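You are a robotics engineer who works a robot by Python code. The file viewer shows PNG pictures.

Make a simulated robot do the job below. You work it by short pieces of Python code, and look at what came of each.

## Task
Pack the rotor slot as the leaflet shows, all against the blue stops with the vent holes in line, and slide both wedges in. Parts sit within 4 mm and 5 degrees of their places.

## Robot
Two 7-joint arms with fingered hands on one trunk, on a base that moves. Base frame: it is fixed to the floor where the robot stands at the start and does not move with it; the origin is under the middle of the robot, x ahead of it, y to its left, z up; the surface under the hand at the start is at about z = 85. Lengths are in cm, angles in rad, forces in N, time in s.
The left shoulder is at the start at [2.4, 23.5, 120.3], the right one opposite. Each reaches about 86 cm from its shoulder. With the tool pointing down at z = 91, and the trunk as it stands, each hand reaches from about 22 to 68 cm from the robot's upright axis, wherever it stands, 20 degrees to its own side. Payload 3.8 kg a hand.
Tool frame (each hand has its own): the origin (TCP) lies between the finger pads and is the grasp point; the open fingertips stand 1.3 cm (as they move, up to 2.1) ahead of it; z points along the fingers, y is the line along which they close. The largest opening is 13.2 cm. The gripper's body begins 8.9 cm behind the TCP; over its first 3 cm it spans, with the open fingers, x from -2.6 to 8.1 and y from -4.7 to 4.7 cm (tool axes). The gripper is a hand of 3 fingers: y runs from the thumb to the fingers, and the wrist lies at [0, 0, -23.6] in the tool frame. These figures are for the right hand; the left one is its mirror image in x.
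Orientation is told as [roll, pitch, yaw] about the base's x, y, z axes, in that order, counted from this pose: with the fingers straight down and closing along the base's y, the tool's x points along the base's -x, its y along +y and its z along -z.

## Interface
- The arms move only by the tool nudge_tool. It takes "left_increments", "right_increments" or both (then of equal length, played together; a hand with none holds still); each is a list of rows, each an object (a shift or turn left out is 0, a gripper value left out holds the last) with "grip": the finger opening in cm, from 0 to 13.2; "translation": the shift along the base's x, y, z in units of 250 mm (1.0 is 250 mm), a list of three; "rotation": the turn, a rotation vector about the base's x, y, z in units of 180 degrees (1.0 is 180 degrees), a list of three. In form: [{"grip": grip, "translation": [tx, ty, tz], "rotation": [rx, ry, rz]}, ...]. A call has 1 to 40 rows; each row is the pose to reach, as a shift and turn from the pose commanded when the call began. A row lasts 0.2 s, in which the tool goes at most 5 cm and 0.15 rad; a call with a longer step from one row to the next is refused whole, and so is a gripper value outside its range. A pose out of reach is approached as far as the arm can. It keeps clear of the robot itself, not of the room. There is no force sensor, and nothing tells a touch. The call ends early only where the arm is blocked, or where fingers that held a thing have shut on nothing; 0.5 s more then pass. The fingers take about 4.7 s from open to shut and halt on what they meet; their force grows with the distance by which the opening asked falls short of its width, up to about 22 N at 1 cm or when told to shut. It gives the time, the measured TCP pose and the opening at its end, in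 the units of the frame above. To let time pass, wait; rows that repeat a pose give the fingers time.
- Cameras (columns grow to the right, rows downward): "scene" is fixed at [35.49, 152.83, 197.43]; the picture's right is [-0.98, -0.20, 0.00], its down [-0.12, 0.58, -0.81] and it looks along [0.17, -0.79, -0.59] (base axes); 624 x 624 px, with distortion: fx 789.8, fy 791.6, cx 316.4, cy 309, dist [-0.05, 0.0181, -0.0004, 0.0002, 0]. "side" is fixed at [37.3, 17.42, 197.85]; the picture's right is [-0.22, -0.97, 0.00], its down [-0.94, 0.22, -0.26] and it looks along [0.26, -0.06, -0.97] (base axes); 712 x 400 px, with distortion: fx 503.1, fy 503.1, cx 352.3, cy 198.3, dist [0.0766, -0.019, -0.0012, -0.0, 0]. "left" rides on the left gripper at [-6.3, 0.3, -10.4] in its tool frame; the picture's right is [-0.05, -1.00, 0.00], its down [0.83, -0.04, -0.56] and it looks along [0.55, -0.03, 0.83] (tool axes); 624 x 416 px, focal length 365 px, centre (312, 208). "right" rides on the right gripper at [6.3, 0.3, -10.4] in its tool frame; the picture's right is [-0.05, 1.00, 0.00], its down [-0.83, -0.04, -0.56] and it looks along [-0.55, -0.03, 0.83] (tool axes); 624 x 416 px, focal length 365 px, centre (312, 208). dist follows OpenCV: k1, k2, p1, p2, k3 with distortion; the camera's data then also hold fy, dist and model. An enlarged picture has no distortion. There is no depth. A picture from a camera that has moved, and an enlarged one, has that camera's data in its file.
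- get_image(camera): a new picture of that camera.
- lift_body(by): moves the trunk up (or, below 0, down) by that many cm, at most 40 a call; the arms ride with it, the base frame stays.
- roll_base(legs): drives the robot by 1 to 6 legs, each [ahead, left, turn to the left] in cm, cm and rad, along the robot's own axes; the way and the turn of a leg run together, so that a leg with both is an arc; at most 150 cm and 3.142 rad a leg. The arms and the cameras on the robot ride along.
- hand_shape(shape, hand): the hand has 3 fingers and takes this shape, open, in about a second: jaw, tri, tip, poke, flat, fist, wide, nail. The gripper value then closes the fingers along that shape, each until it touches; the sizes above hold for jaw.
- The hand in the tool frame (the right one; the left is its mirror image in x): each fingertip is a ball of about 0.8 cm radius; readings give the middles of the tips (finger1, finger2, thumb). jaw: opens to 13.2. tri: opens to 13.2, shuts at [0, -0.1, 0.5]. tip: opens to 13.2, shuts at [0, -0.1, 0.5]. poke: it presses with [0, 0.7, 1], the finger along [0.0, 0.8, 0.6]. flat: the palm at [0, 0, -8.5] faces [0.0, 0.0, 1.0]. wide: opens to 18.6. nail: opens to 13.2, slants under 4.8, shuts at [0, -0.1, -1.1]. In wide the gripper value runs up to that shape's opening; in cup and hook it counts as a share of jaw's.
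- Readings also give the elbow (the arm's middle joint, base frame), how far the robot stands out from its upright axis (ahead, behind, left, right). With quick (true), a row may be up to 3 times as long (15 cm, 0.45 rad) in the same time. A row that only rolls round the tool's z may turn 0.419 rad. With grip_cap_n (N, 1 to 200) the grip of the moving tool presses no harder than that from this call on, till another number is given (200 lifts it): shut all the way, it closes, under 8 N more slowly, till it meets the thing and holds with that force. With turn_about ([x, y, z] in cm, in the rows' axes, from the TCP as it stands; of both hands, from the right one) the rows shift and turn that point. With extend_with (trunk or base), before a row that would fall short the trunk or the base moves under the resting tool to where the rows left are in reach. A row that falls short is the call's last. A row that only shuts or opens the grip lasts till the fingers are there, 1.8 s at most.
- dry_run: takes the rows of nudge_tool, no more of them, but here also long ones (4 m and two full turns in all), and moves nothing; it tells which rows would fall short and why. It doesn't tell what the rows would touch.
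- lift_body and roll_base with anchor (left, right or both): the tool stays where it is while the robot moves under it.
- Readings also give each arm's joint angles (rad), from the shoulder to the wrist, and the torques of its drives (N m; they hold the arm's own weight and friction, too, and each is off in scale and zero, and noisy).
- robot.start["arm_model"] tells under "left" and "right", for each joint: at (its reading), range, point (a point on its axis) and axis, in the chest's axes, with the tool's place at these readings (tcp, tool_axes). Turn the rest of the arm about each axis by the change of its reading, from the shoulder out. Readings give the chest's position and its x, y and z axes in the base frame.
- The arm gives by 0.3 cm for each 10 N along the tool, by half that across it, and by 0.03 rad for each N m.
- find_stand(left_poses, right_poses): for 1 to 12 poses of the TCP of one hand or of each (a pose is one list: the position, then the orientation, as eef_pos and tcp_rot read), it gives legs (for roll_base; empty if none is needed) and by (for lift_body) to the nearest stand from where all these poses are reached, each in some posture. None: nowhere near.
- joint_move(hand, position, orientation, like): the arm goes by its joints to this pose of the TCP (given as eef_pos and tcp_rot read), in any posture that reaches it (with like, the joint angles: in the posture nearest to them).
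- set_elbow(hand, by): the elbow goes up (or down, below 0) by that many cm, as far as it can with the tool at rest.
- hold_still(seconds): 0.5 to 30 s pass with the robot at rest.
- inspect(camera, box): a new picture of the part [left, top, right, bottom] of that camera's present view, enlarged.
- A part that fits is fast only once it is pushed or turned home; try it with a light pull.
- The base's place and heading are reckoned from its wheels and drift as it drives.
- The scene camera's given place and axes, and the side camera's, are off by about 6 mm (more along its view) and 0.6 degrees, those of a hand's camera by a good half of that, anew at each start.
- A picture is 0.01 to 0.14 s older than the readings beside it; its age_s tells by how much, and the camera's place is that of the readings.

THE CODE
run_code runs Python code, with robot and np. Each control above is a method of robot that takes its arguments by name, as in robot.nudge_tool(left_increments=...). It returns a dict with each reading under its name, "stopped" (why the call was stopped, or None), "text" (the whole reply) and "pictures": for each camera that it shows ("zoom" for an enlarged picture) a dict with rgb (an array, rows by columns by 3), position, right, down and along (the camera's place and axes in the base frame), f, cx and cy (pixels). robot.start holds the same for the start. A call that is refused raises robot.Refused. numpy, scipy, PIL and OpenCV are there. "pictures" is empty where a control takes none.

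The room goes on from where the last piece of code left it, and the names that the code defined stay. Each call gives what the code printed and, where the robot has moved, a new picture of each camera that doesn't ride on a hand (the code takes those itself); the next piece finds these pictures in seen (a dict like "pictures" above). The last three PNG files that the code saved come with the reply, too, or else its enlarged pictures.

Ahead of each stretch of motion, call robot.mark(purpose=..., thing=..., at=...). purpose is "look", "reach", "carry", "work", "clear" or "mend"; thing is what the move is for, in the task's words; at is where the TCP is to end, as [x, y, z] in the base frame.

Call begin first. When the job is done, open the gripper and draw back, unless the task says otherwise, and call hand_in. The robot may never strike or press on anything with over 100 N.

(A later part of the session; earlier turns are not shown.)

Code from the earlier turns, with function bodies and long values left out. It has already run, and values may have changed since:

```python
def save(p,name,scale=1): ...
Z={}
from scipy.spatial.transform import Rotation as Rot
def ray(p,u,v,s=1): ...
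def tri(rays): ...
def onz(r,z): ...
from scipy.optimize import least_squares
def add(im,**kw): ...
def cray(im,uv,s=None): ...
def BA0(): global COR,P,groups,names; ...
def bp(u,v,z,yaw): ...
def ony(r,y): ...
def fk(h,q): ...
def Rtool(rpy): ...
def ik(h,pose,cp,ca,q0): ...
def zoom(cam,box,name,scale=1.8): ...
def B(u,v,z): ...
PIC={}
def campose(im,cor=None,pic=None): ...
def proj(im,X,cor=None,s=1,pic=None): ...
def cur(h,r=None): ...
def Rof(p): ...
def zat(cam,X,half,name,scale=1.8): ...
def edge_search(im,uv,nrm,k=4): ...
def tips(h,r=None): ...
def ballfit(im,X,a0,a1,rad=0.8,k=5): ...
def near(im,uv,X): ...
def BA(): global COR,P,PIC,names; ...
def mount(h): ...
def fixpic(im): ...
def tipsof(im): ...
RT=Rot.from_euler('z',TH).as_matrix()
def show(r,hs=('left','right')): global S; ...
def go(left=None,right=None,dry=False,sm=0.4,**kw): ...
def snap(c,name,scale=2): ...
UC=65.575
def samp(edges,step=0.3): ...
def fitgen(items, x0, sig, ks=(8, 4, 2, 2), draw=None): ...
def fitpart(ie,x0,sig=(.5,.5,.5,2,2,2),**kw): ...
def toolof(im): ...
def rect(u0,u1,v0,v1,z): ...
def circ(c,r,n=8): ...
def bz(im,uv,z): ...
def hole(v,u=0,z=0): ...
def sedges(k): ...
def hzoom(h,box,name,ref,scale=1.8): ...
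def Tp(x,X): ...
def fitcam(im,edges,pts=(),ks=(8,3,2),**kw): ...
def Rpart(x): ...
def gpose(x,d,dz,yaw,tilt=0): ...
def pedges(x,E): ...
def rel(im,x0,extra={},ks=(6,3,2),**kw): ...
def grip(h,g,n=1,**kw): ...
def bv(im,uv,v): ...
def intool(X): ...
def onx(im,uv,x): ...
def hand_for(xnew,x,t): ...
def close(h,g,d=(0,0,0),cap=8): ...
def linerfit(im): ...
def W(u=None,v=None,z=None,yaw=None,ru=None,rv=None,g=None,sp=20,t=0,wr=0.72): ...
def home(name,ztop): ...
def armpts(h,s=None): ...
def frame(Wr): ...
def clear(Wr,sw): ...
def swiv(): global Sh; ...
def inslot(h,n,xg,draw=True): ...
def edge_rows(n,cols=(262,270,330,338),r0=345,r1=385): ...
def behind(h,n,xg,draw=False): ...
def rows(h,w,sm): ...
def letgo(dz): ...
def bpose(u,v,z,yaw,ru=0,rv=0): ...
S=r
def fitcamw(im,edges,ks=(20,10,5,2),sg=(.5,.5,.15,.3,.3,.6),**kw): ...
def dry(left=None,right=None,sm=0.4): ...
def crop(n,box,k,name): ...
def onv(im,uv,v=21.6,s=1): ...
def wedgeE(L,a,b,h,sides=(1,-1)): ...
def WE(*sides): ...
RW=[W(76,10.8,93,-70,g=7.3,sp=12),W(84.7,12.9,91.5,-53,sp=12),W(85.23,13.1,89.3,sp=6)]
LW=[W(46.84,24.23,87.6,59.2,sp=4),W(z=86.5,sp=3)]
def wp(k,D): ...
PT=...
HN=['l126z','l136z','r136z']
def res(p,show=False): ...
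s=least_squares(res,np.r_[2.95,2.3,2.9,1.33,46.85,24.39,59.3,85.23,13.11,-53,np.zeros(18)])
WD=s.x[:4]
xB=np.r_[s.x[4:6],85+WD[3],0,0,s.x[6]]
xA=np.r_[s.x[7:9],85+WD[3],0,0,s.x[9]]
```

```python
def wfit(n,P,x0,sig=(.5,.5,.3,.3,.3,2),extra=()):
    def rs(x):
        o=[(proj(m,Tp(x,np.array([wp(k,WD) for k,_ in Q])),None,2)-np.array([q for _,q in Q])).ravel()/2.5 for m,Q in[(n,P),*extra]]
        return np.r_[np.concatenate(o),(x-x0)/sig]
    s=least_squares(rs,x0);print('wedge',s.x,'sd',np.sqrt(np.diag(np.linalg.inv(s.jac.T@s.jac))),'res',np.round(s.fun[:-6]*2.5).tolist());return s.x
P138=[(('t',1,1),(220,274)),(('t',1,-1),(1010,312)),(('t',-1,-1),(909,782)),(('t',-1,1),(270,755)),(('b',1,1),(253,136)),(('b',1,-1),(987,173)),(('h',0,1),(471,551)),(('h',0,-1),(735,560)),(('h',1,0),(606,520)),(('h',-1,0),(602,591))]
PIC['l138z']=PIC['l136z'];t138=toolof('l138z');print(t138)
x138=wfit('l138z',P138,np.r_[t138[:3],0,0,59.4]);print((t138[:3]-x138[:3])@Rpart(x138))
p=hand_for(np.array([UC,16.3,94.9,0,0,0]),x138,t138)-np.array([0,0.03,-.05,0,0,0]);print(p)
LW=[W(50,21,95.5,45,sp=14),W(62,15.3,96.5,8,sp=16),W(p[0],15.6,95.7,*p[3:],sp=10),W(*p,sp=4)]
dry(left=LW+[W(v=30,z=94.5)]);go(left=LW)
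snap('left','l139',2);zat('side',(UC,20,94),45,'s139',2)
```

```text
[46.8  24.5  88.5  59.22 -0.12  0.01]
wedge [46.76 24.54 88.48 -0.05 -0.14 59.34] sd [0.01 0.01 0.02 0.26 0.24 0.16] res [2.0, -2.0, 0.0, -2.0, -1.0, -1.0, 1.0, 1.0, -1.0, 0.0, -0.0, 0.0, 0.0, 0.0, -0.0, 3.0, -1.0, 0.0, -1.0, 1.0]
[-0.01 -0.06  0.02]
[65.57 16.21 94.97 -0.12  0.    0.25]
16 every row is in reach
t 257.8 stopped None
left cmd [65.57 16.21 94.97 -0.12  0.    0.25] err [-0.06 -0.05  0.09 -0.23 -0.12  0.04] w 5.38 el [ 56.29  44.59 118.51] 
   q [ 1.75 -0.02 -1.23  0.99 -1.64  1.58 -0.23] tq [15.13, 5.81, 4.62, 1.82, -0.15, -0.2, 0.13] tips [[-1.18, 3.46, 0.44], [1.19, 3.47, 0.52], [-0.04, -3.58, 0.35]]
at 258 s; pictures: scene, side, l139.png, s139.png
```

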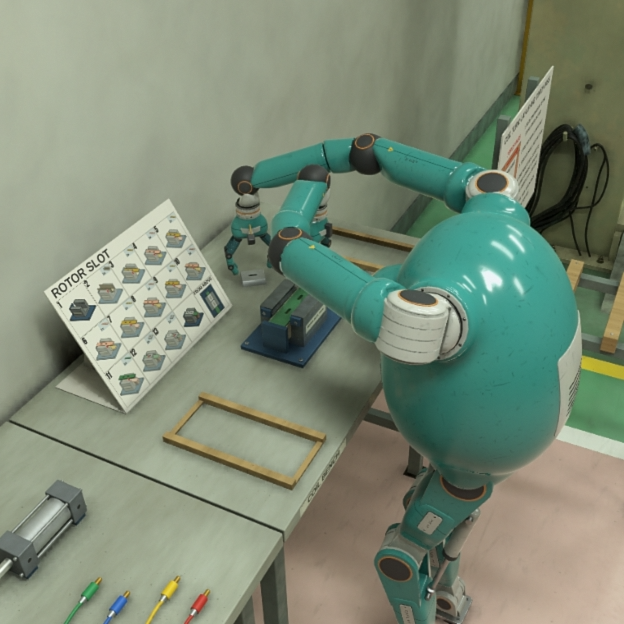

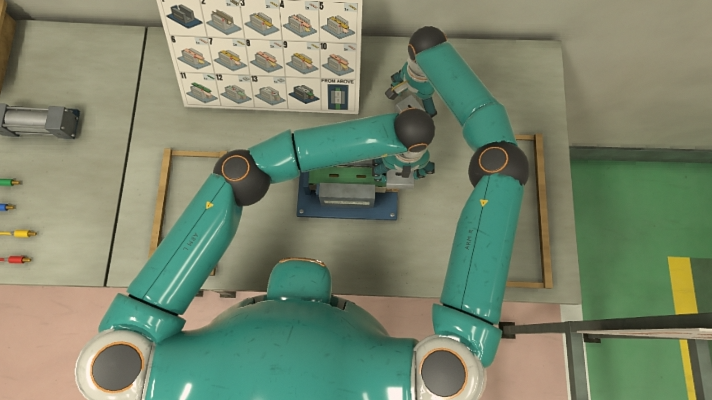

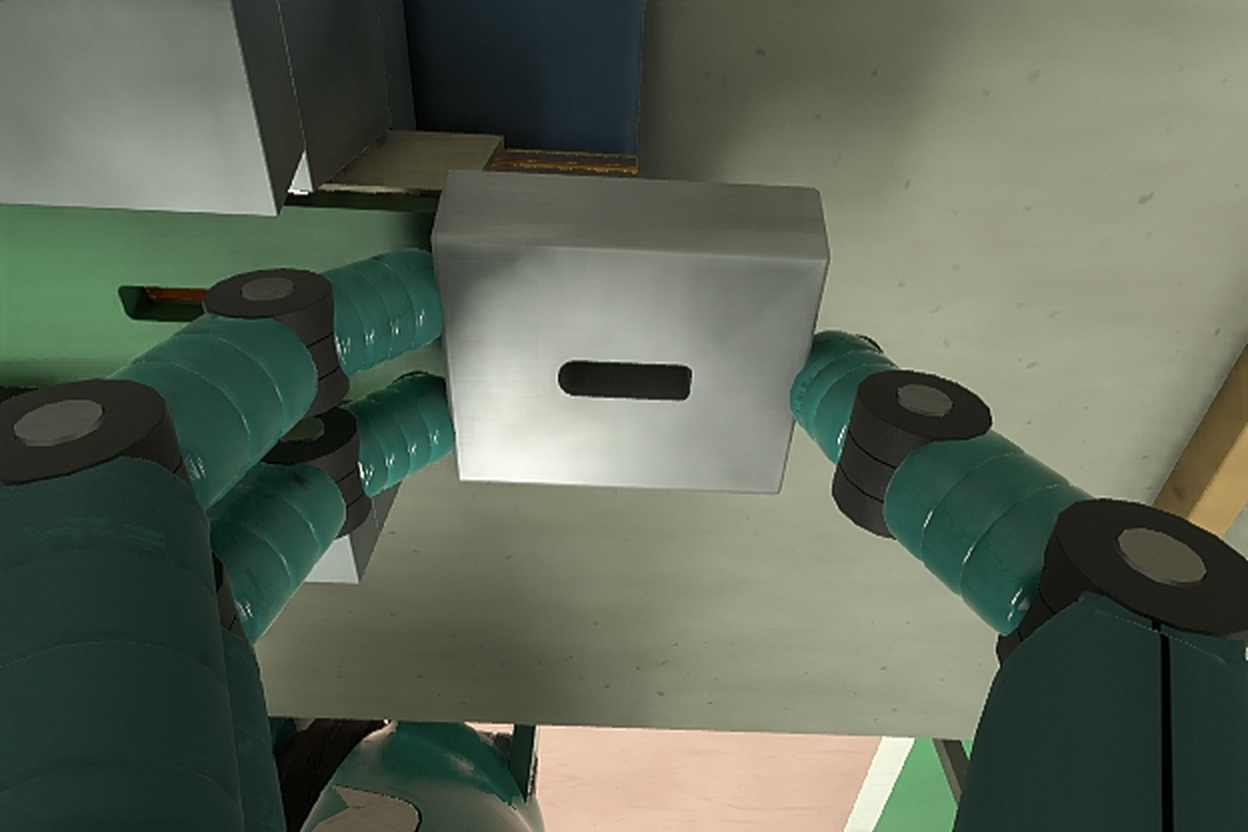

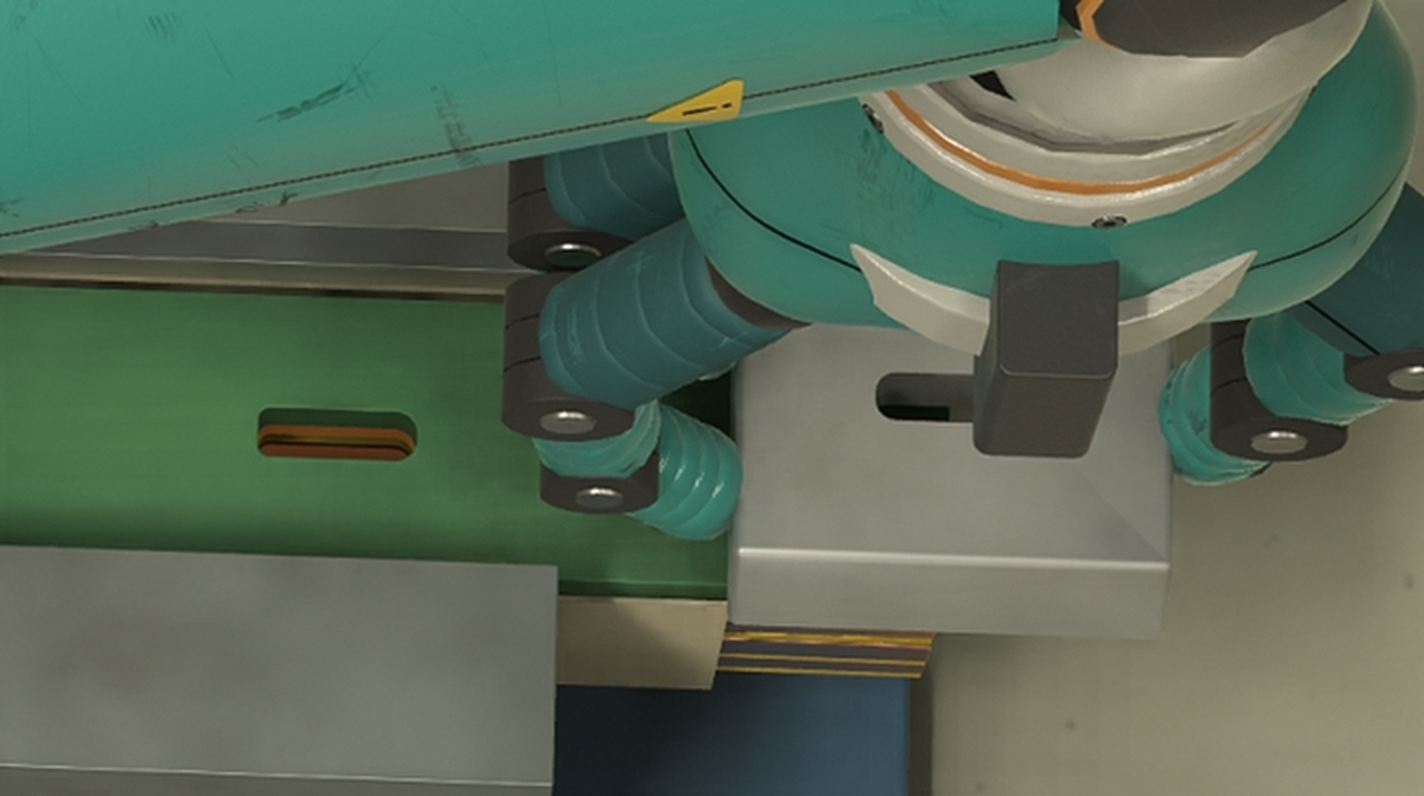

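```python
MOUTH=[((67.975,21.8,94.435),(67.975,29,94.435)),((68.1,21.6,94.435),(71.0,21.6,94.435)),((68.7,21.6,93.0),(71.0,21.6,93.0)),((60.09,21.7,94.435),(60.09,28,94.435)),((60.2,21.6,94.435),(63.0,21.6,94.435)),((63.17,21.8,94.435),(63.17,29,94.435))]
def dens(E,n=3): return [(tuple(np.array(a)+(np.array(b)-a)*(i*.07/max(np.linalg.norm(np.array(b)-a),1))),tuple(b)) for a,b in E for i in range(n)]
def inhand(x,t): return Rof(t).T@(x[:3]-t[:3]),Rof(t).T@Rpart(x)
def fromhand(ih,t):
    a=np.degrees(Rot.from_matrix(Rof(t)@ih[1]).as_euler('yxz'));return np.r_[t[:3]+Rof(t)@ih[0],a[1],a[0],a[2]]
def holec(n):
    a=Z[n]['rgb'].astype(float).mean(2)[235:325,215:400];m=np.clip((np.median(a)*.62-a)/8+.5,0,1);Y,X=np.mgrid[235:325,215:400];return np.round([(m*X).sum()/m.sum(),(m*Y).sum()/m.sum(),m.sum()**.5],2)
def report(x):
    C=Tp(x,np.array([[2.9,2.95,-1.4],[-2.9,2.95,-1.4]]))@RT;print('wedge',x,'front v',C[:,1],'du',round(C[:,0].mean()-UC,3),'h(far,near)',C[:,2]-93.0);return C
IH={'left':inhand(x138,t138)}
def wmeas(h,n,draw=False,E=MOUTH):
    c=h[0]+n
    if c not in Z: snap(h,c,0);zat('side',(UC,20,94),45,'s'+n,0)
    t=fitcam(c,dens(E),ks=(8,3,2),draw=draw);x=fromhand(IH[h],t);C=report(x)
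    hzoom(h,[160,50,475,260],c+'z',c,0);print('hole in hand',holec(c+'z'))
    xs=fitpart({'s'+n:hole(0)+[((-2.88,-2.7,-1.37),(-2.88,2.7,-1.37))]},x,sig=(.3,.3,.005,.01,.01,.01),ks=(6,3,2),draw=draw);print('side says du,dv',xs[:2]-x[:2]);return t,x,C
print(holec('l138z'));t,x,C=wmeas('left','139',True)
```

```text
[302.14 277.34  67.37]
 fit [('l139', 139, 0.19, 0.72)] sd [0.05 0.05 0.06 0.25 0.23 0.12]
l139 pic [ 0.04 -0.04 -0.08  0.02 -0.13  0.04] tool [65.6  16.18 94.94 -0.24  0.01  0.16] -cmd [ 0.03 -0.04 -0.03 -0.12  0.01 -0.09]
wedge [65.61 16.23 94.92  0.01 -0.09 -0.12] front v [19.18 19.19] du 0.039 h(far,near) [0.53 0.52]
hole in hand [302.33 277.35  67.33]
 fit [('s139', 26, 0.21, 0.77)] sd [0.01 0.02 0.   0.01 0.01 0.01]
side says du,dv [-0.04  0.  ]
at 258 s; pictures: ov_l139.png, ov_s139.png
```

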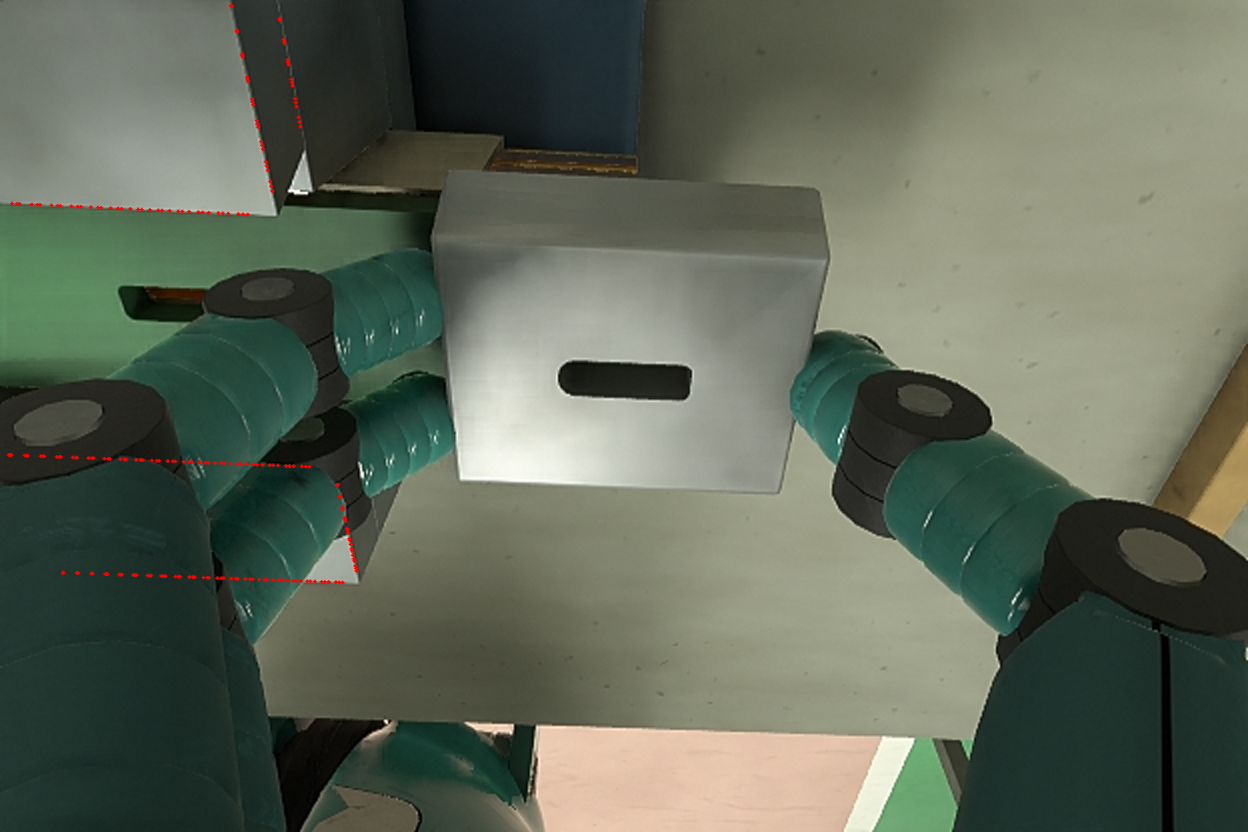

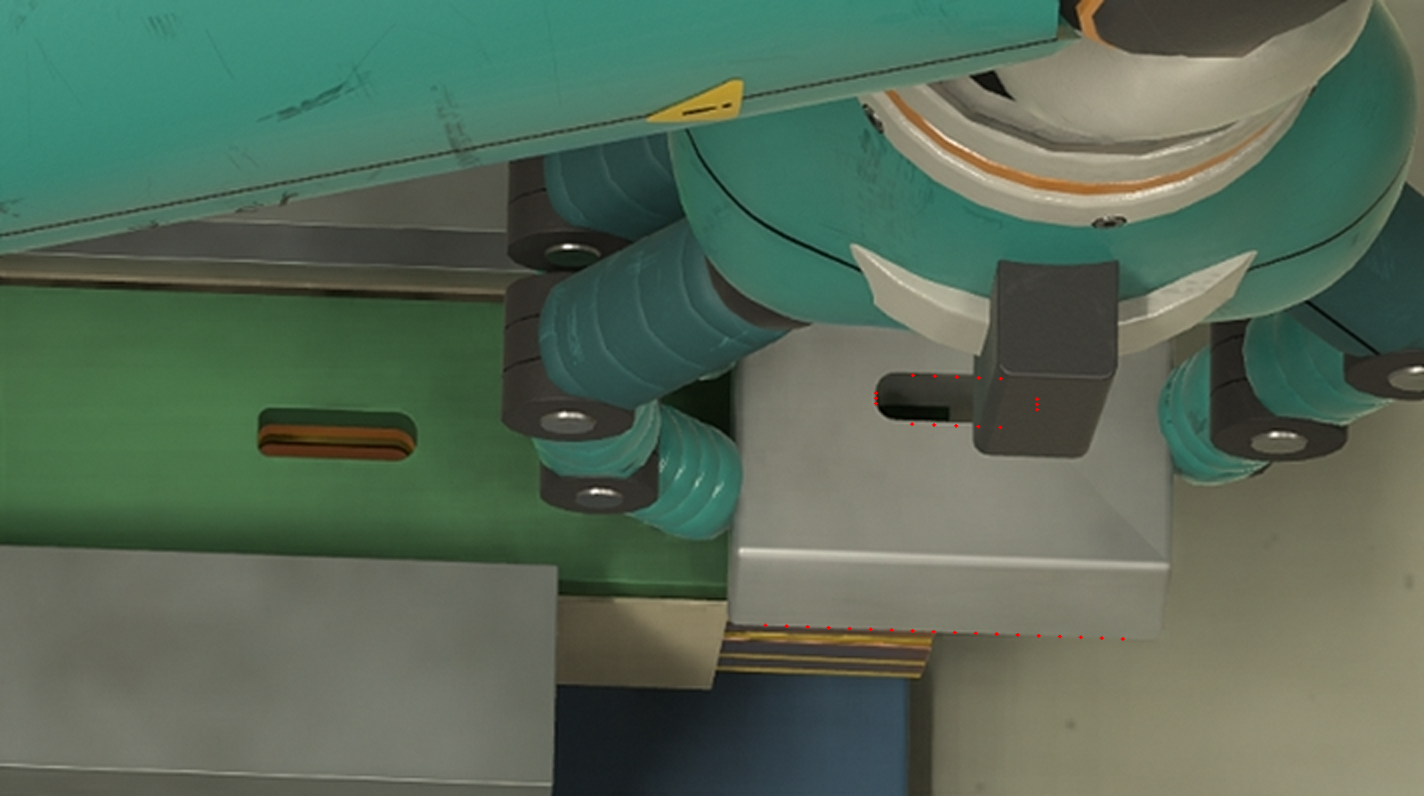

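```python
go(left=[W(65.55,17.3,94.6,0,0,0.3,sp=3),W(65.55,18.38,94.57,sp=2.5)])
MOUTH2=MOUTH[:2]+MOUTH[3:5]+[((69,16.0,86.0),(73,16.0,86.0))][:0]
t,x,C=wmeas('left','140',True,MOUTH2)
hzoom('left',[180,55,270,135],'l140c','l140',2)
```

```text
t 259.6 stopped None
left cmd [65.55 18.38 94.57  0.    0.    0.3 ] err [ 0.   -0.06  0.11 -0.18 -0.06 -0.19] w 5.37 el [ 57.34  47.01 118.09] 
   q [ 1.72  0.06 -1.24  1.11 -1.64  1.58 -0.19] tq [14.76, 5.24, 5.13, 1.9, -0.09, -0.13, 0.16] tips [[-1.18, 3.46, 0.44], [1.19, 3.47, 0.52], [-0.04, -3.58, 0.35]]
 fit [('l140', 143, 0.14, 0.97)] sd [0.04 0.04 0.06 0.22 0.25 0.09]
l140 pic [ 0.01 -0.03 -0.07  0.02 -0.07  0.16] tool [65.63 18.34 94.59  0.03 -0.04  0.13] -cmd [ 0.08 -0.04  0.02  0.03 -0.04 -0.17]
wedge [65.63 18.39 94.57 -0.05 -0.12  0.15] front v [21.35 21.33] du 0.051 h(far,near) [0.18 0.16]
hole in hand [302.33 277.35  67.33]
 fit [('s140', 25, 0.3, 0.72)] sd [0.01 0.02 0.   0.01 0.01 0.01]
side says du,dv [-0.06 -0.01]
at 260 s; pictures: scene, side, ov_l140.png, ov_s140.png, l140c.png
```

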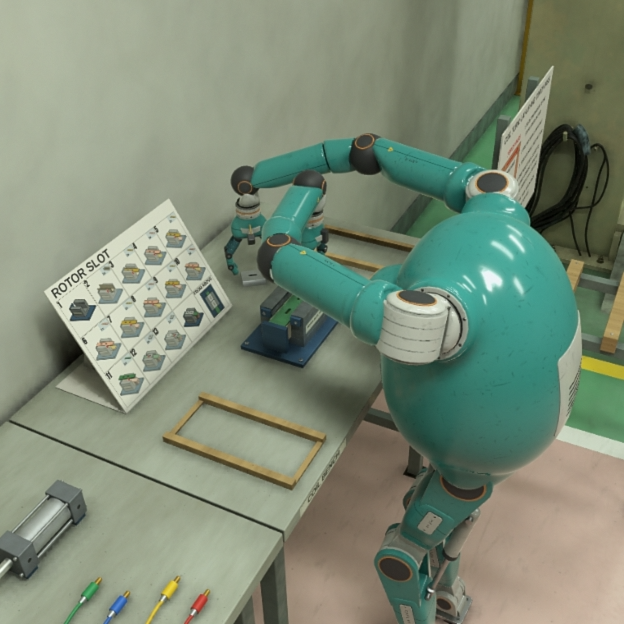

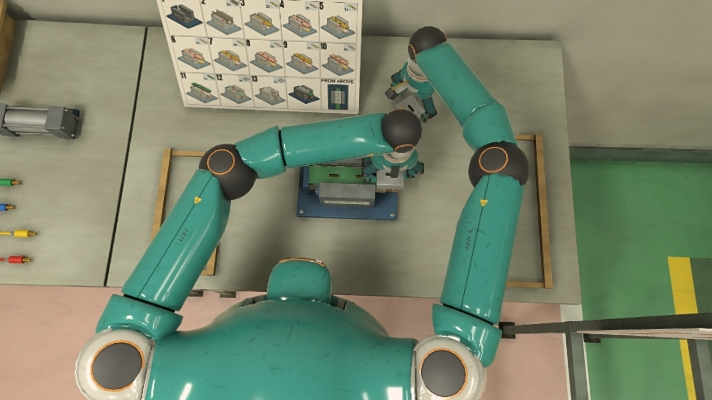

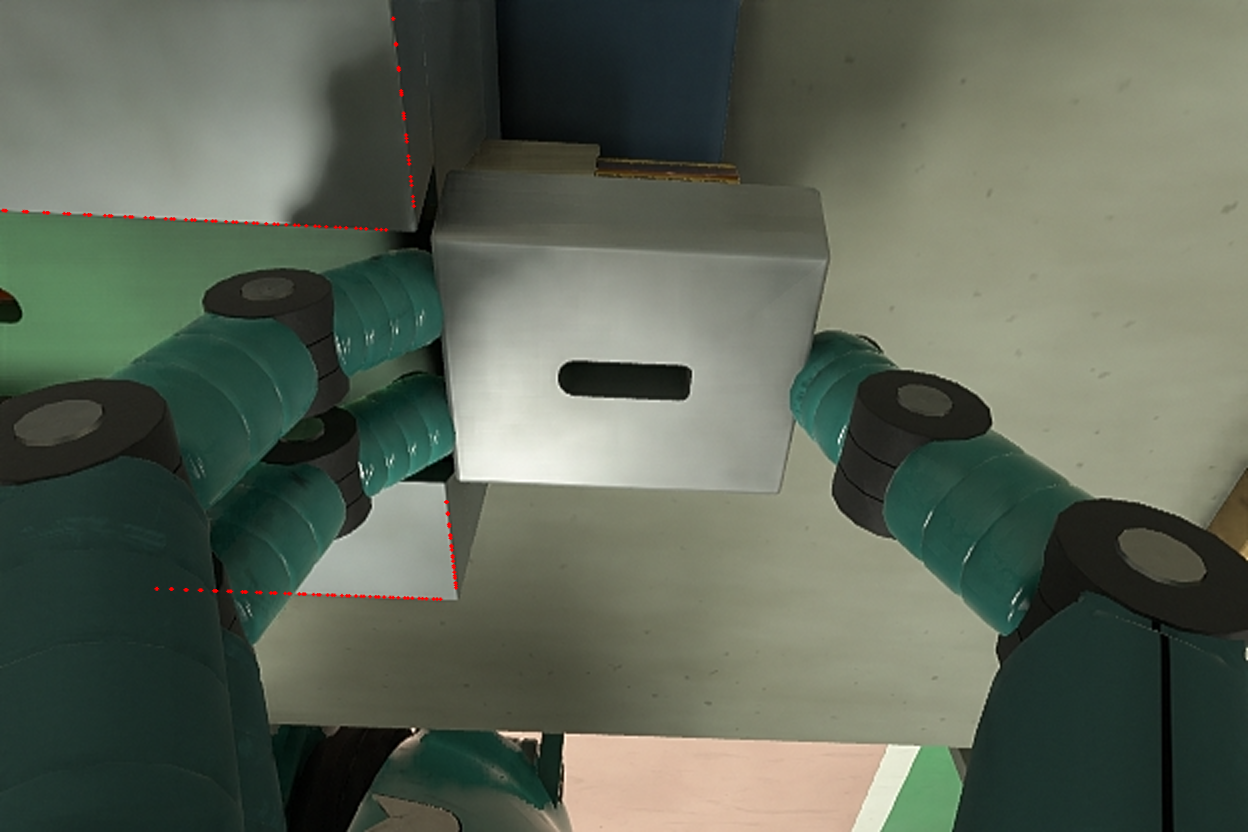

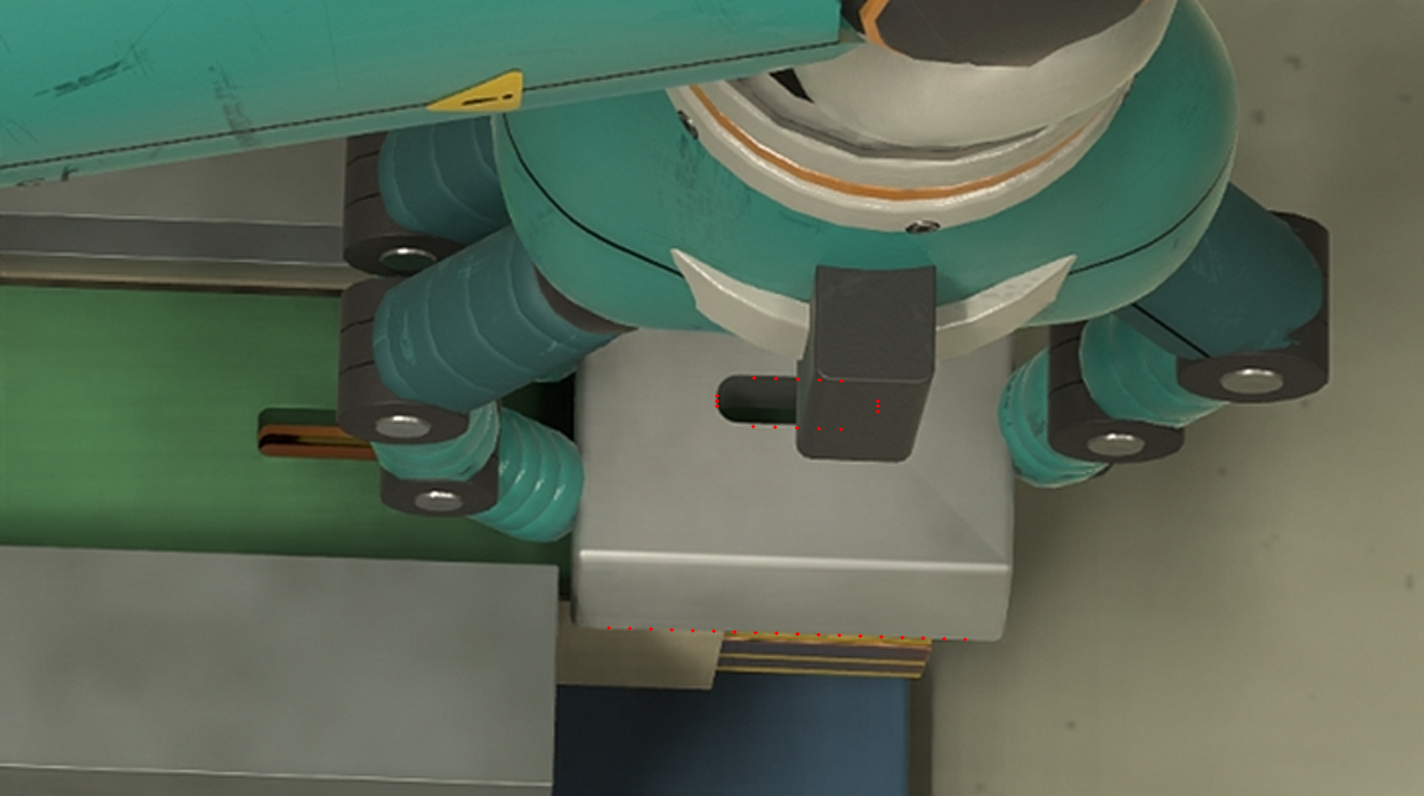

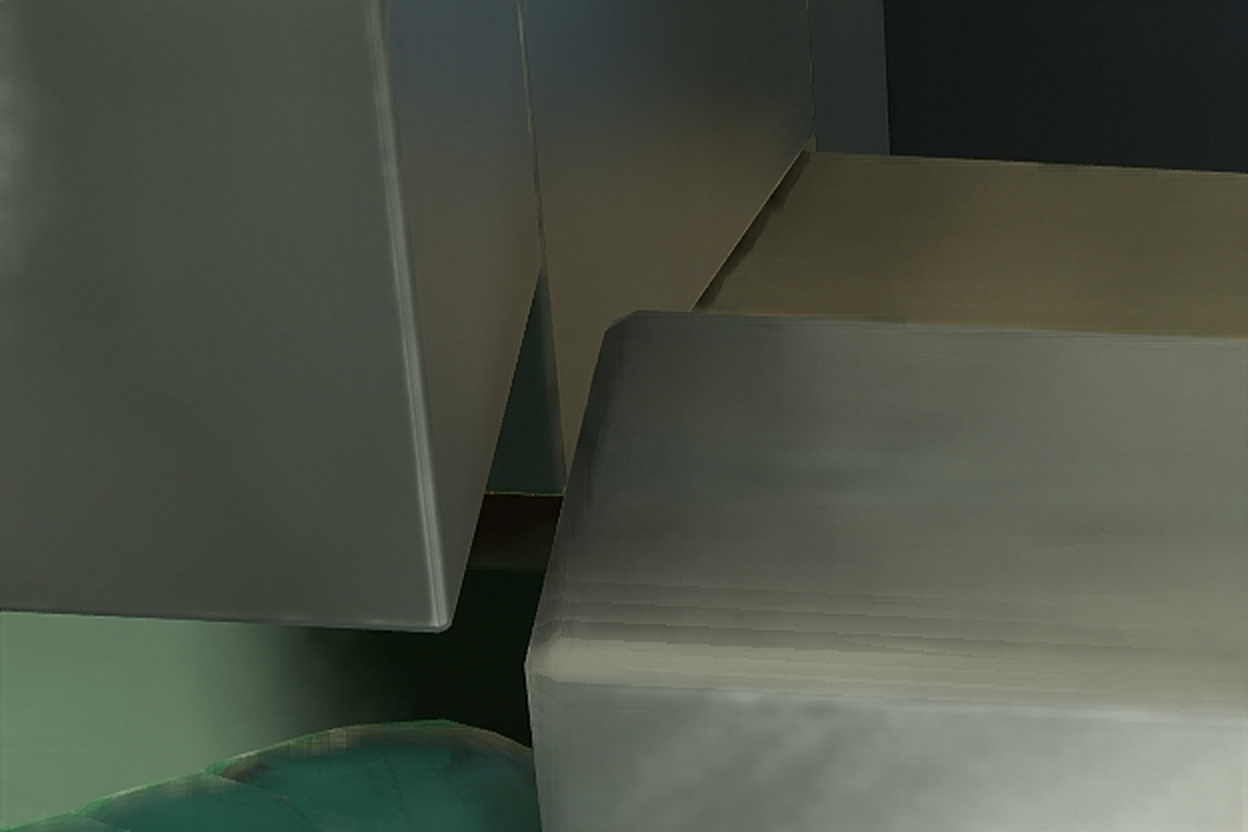

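```python
robot.mark(purpose='work',thing='slide wedge 1 into the groove up to the blue stops',at=B(65.55,30.6,94.5))
go(left=[W(65.53,19.08,94.52,sp=1.2)])
t,x,C=wmeas('left','141',False,MOUTH2)
hzoom('left',[180,55,270,135],'l141c','l141',2)
```

```text
t 260.9 stopped None
left cmd [65.53 19.08 94.52  0.    0.    0.3 ] err [-0.02 -0.    0.   -0.18 -0.06 -0.19] w 5.37 el [ 57.76  47.68 118.07] 
   q [ 1.71  0.08 -1.24  1.15 -1.64  1.58 -0.18] tq [14.74, 5.3, 5.33, 1.2, -0.05, -0.04, 0.04] tips [[-1.18, 3.46, 0.44], [1.19, 3.47, 0.52], [-0.04, -3.58, 0.35]]
 fit [('l141', 160, 0.14, 0.97)] sd [0.04 0.04 0.07 0.21 0.26 0.08]
l141 pic [ 0.07 -0.04 -0.05  0.12 -0.08  0.19] tool [65.58 19.06 94.46 -0.    0.09  0.14] -cmd [ 0.05 -0.02 -0.06 -0.    0.09 -0.16]
wedge [65.59 19.12 94.45  0.09 -0.11  0.12] front v [22.07 22.06] du 0.008 h(far,near) [0.06 0.05]
hole in hand [302.45 277.35  67.34]
 fit [('s141', 23, 0.45, 0.65)] sd [0.01 0.02 0.   0.01 0.01 0.01]
side says du,dv [-0.09 -0.04]
at 261 s; pictures: scene, side, l141c.png
```

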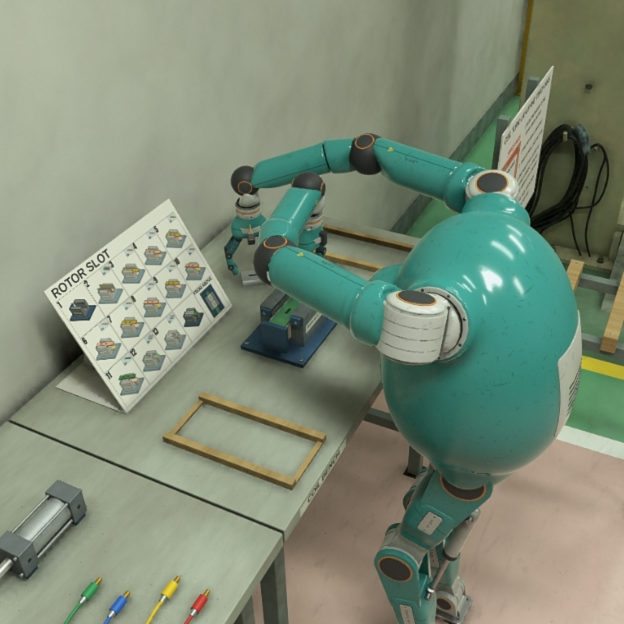

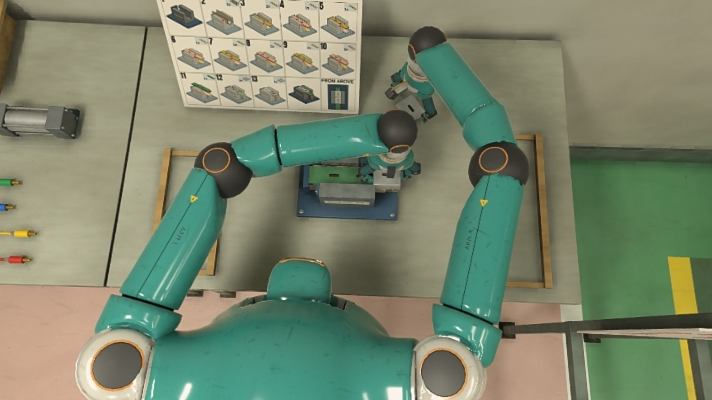

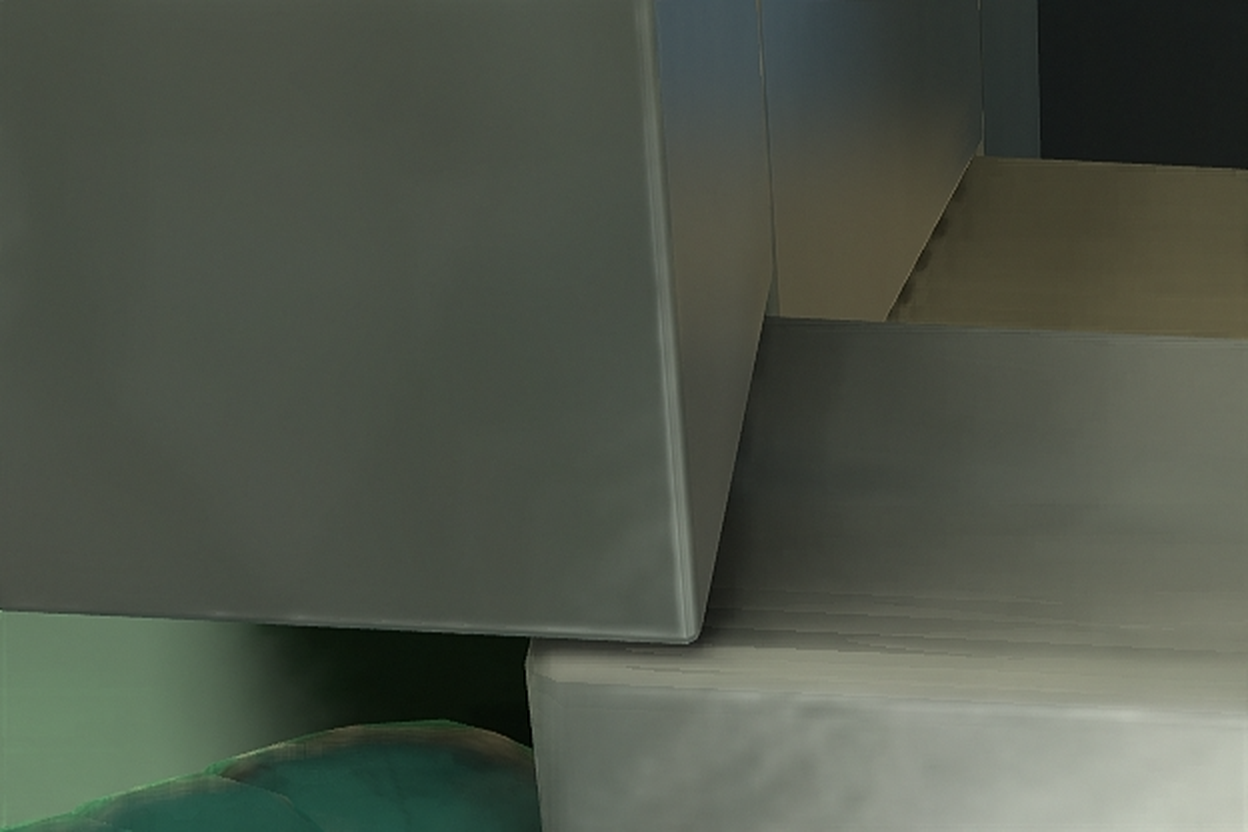

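```python
go(left=[W(65.55,24.0,94.54,sp=3.5)],grip_cap_n=9)
snap('left','l142',0);zat('side',(UC,26,94),45,'s142',0)
t,x,C=wmeas('left','142',True,MOUTH2)
```

```text
t 263.2 stopped None
left cmd [65.55 24.   94.54  0.    0.    0.3 ] err [-0.   -0.18  0.1  -0.18 -0.06 -0.19] w 5.45 el [ 58.93  52.79 117.34] 
   q [ 1.64  0.23 -1.22  1.36 -1.66  1.61 -0.14] tq [15.33, 5.17, 5.74, 1.49, -0.12, -0.04, 0.1] tips [[-1.18, 3.46, 0.44], [1.19, 3.47, 0.52], [-0.01, -3.75, 0.39]]
 fit [('l142', 166, 0.12, 0.99)] sd [0.02 0.05 0.07 0.2  0.23 0.09]
l142 pic [0.26 0.04 0.1  0.18 0.01 0.15] tool [65.79 23.99 94.74 -0.04  0.13  0.16] -cmd [ 0.24 -0.01  0.2  -0.04  0.13 -0.14]
wedge [65.79 24.05 94.72  0.13 -0.09  0.08] front v [27. 27.] du 0.216 h(far,near) [0.33 0.32]
hole in hand [305.13 276.67  67.26]
 fit [('s142', 2, 0.55, 0.5)] sd [0.3  0.03 0.   0.01 0.01 0.01]
side says du,dv [ 0.   -0.05]
at 263 s; pictures: scene, side, ov_l142.png, ov_s142.png
```

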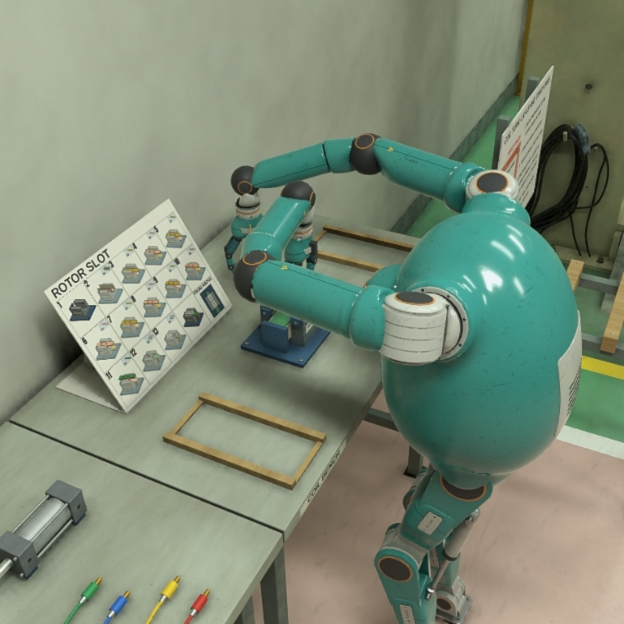

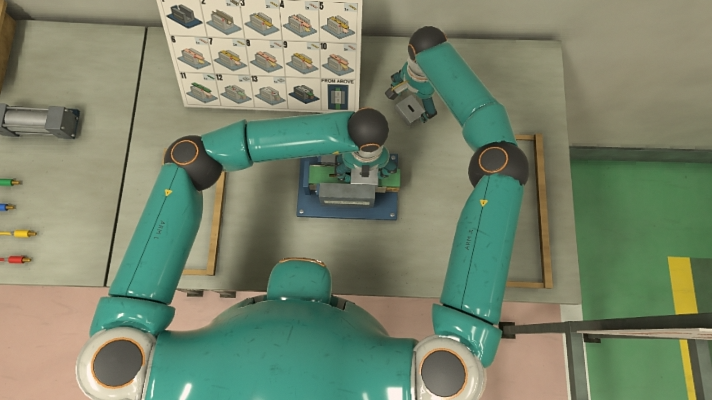

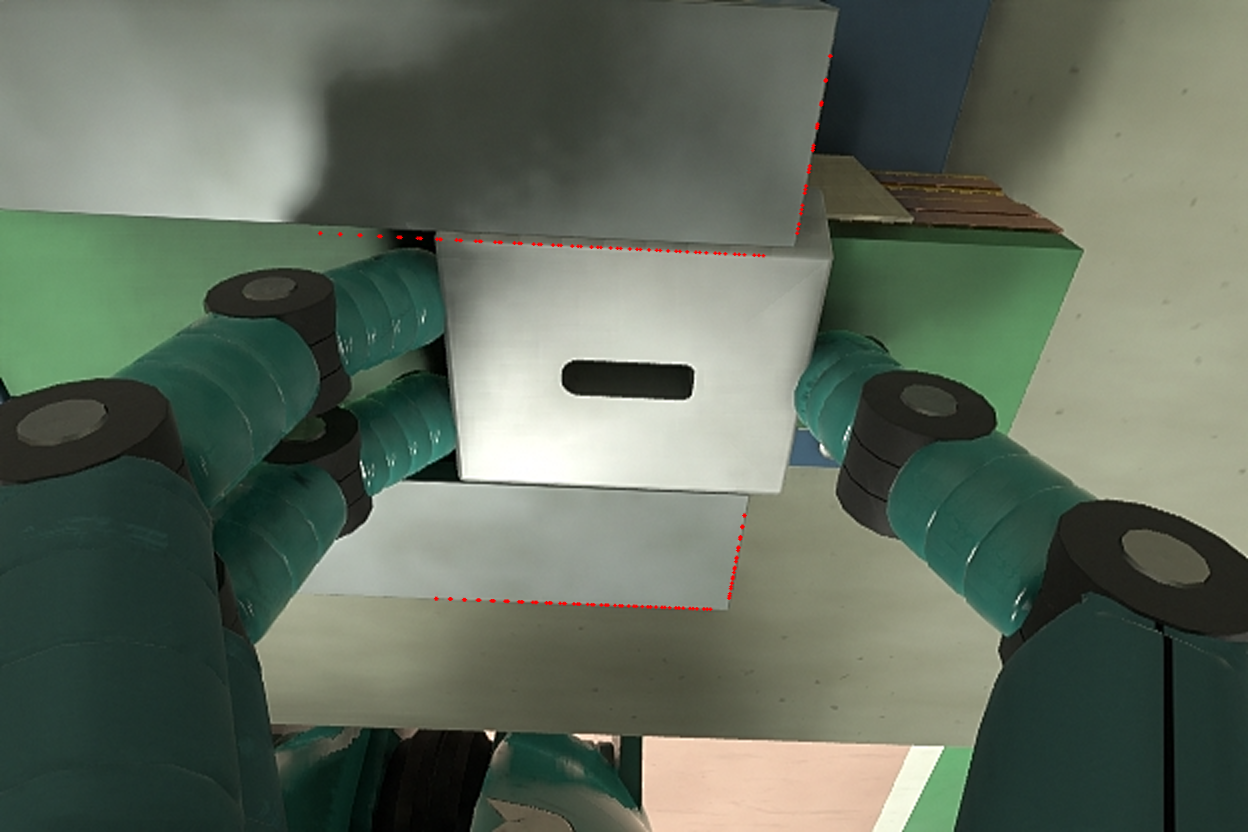

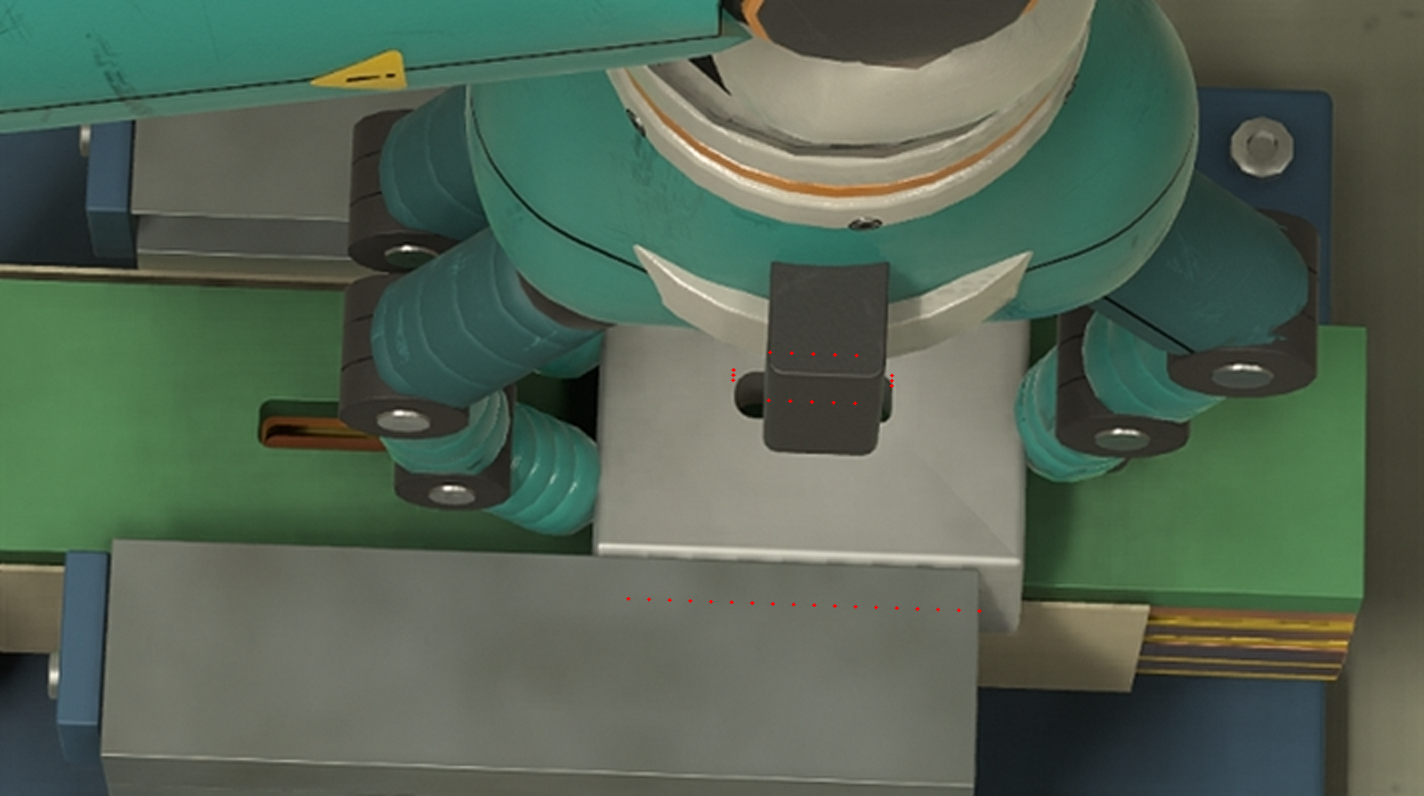

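```python
go(left=[W(65.55,29.8,94.52,sp=4),W(v=30.82,sp=1.5)])
snap('left','l143',2);zat('side',(UC,29,94),45,'s143',2)
```

```text
t 265.9 stopped None
left cmd [65.55 30.82 94.52  0.    0.    0.3 ] err [ 0.02 -0.14  0.02 -0.18 -0.17 -0.18] w 5.45 el [ 59.42  60.08 116.77] 
   q [ 1.57  0.44 -1.21  1.59 -1.65  1.62 -0.12] tq [14.79, 5.38, 5.49, 1.31, -0.17, 0.47, 0.03] tips [[-1.18, 3.46, 0.44], [1.19, 3.47, 0.52], [-0.01, -3.75, 0.39]]
at 266 s; pictures: scene, side, l143.png, s143.png
```

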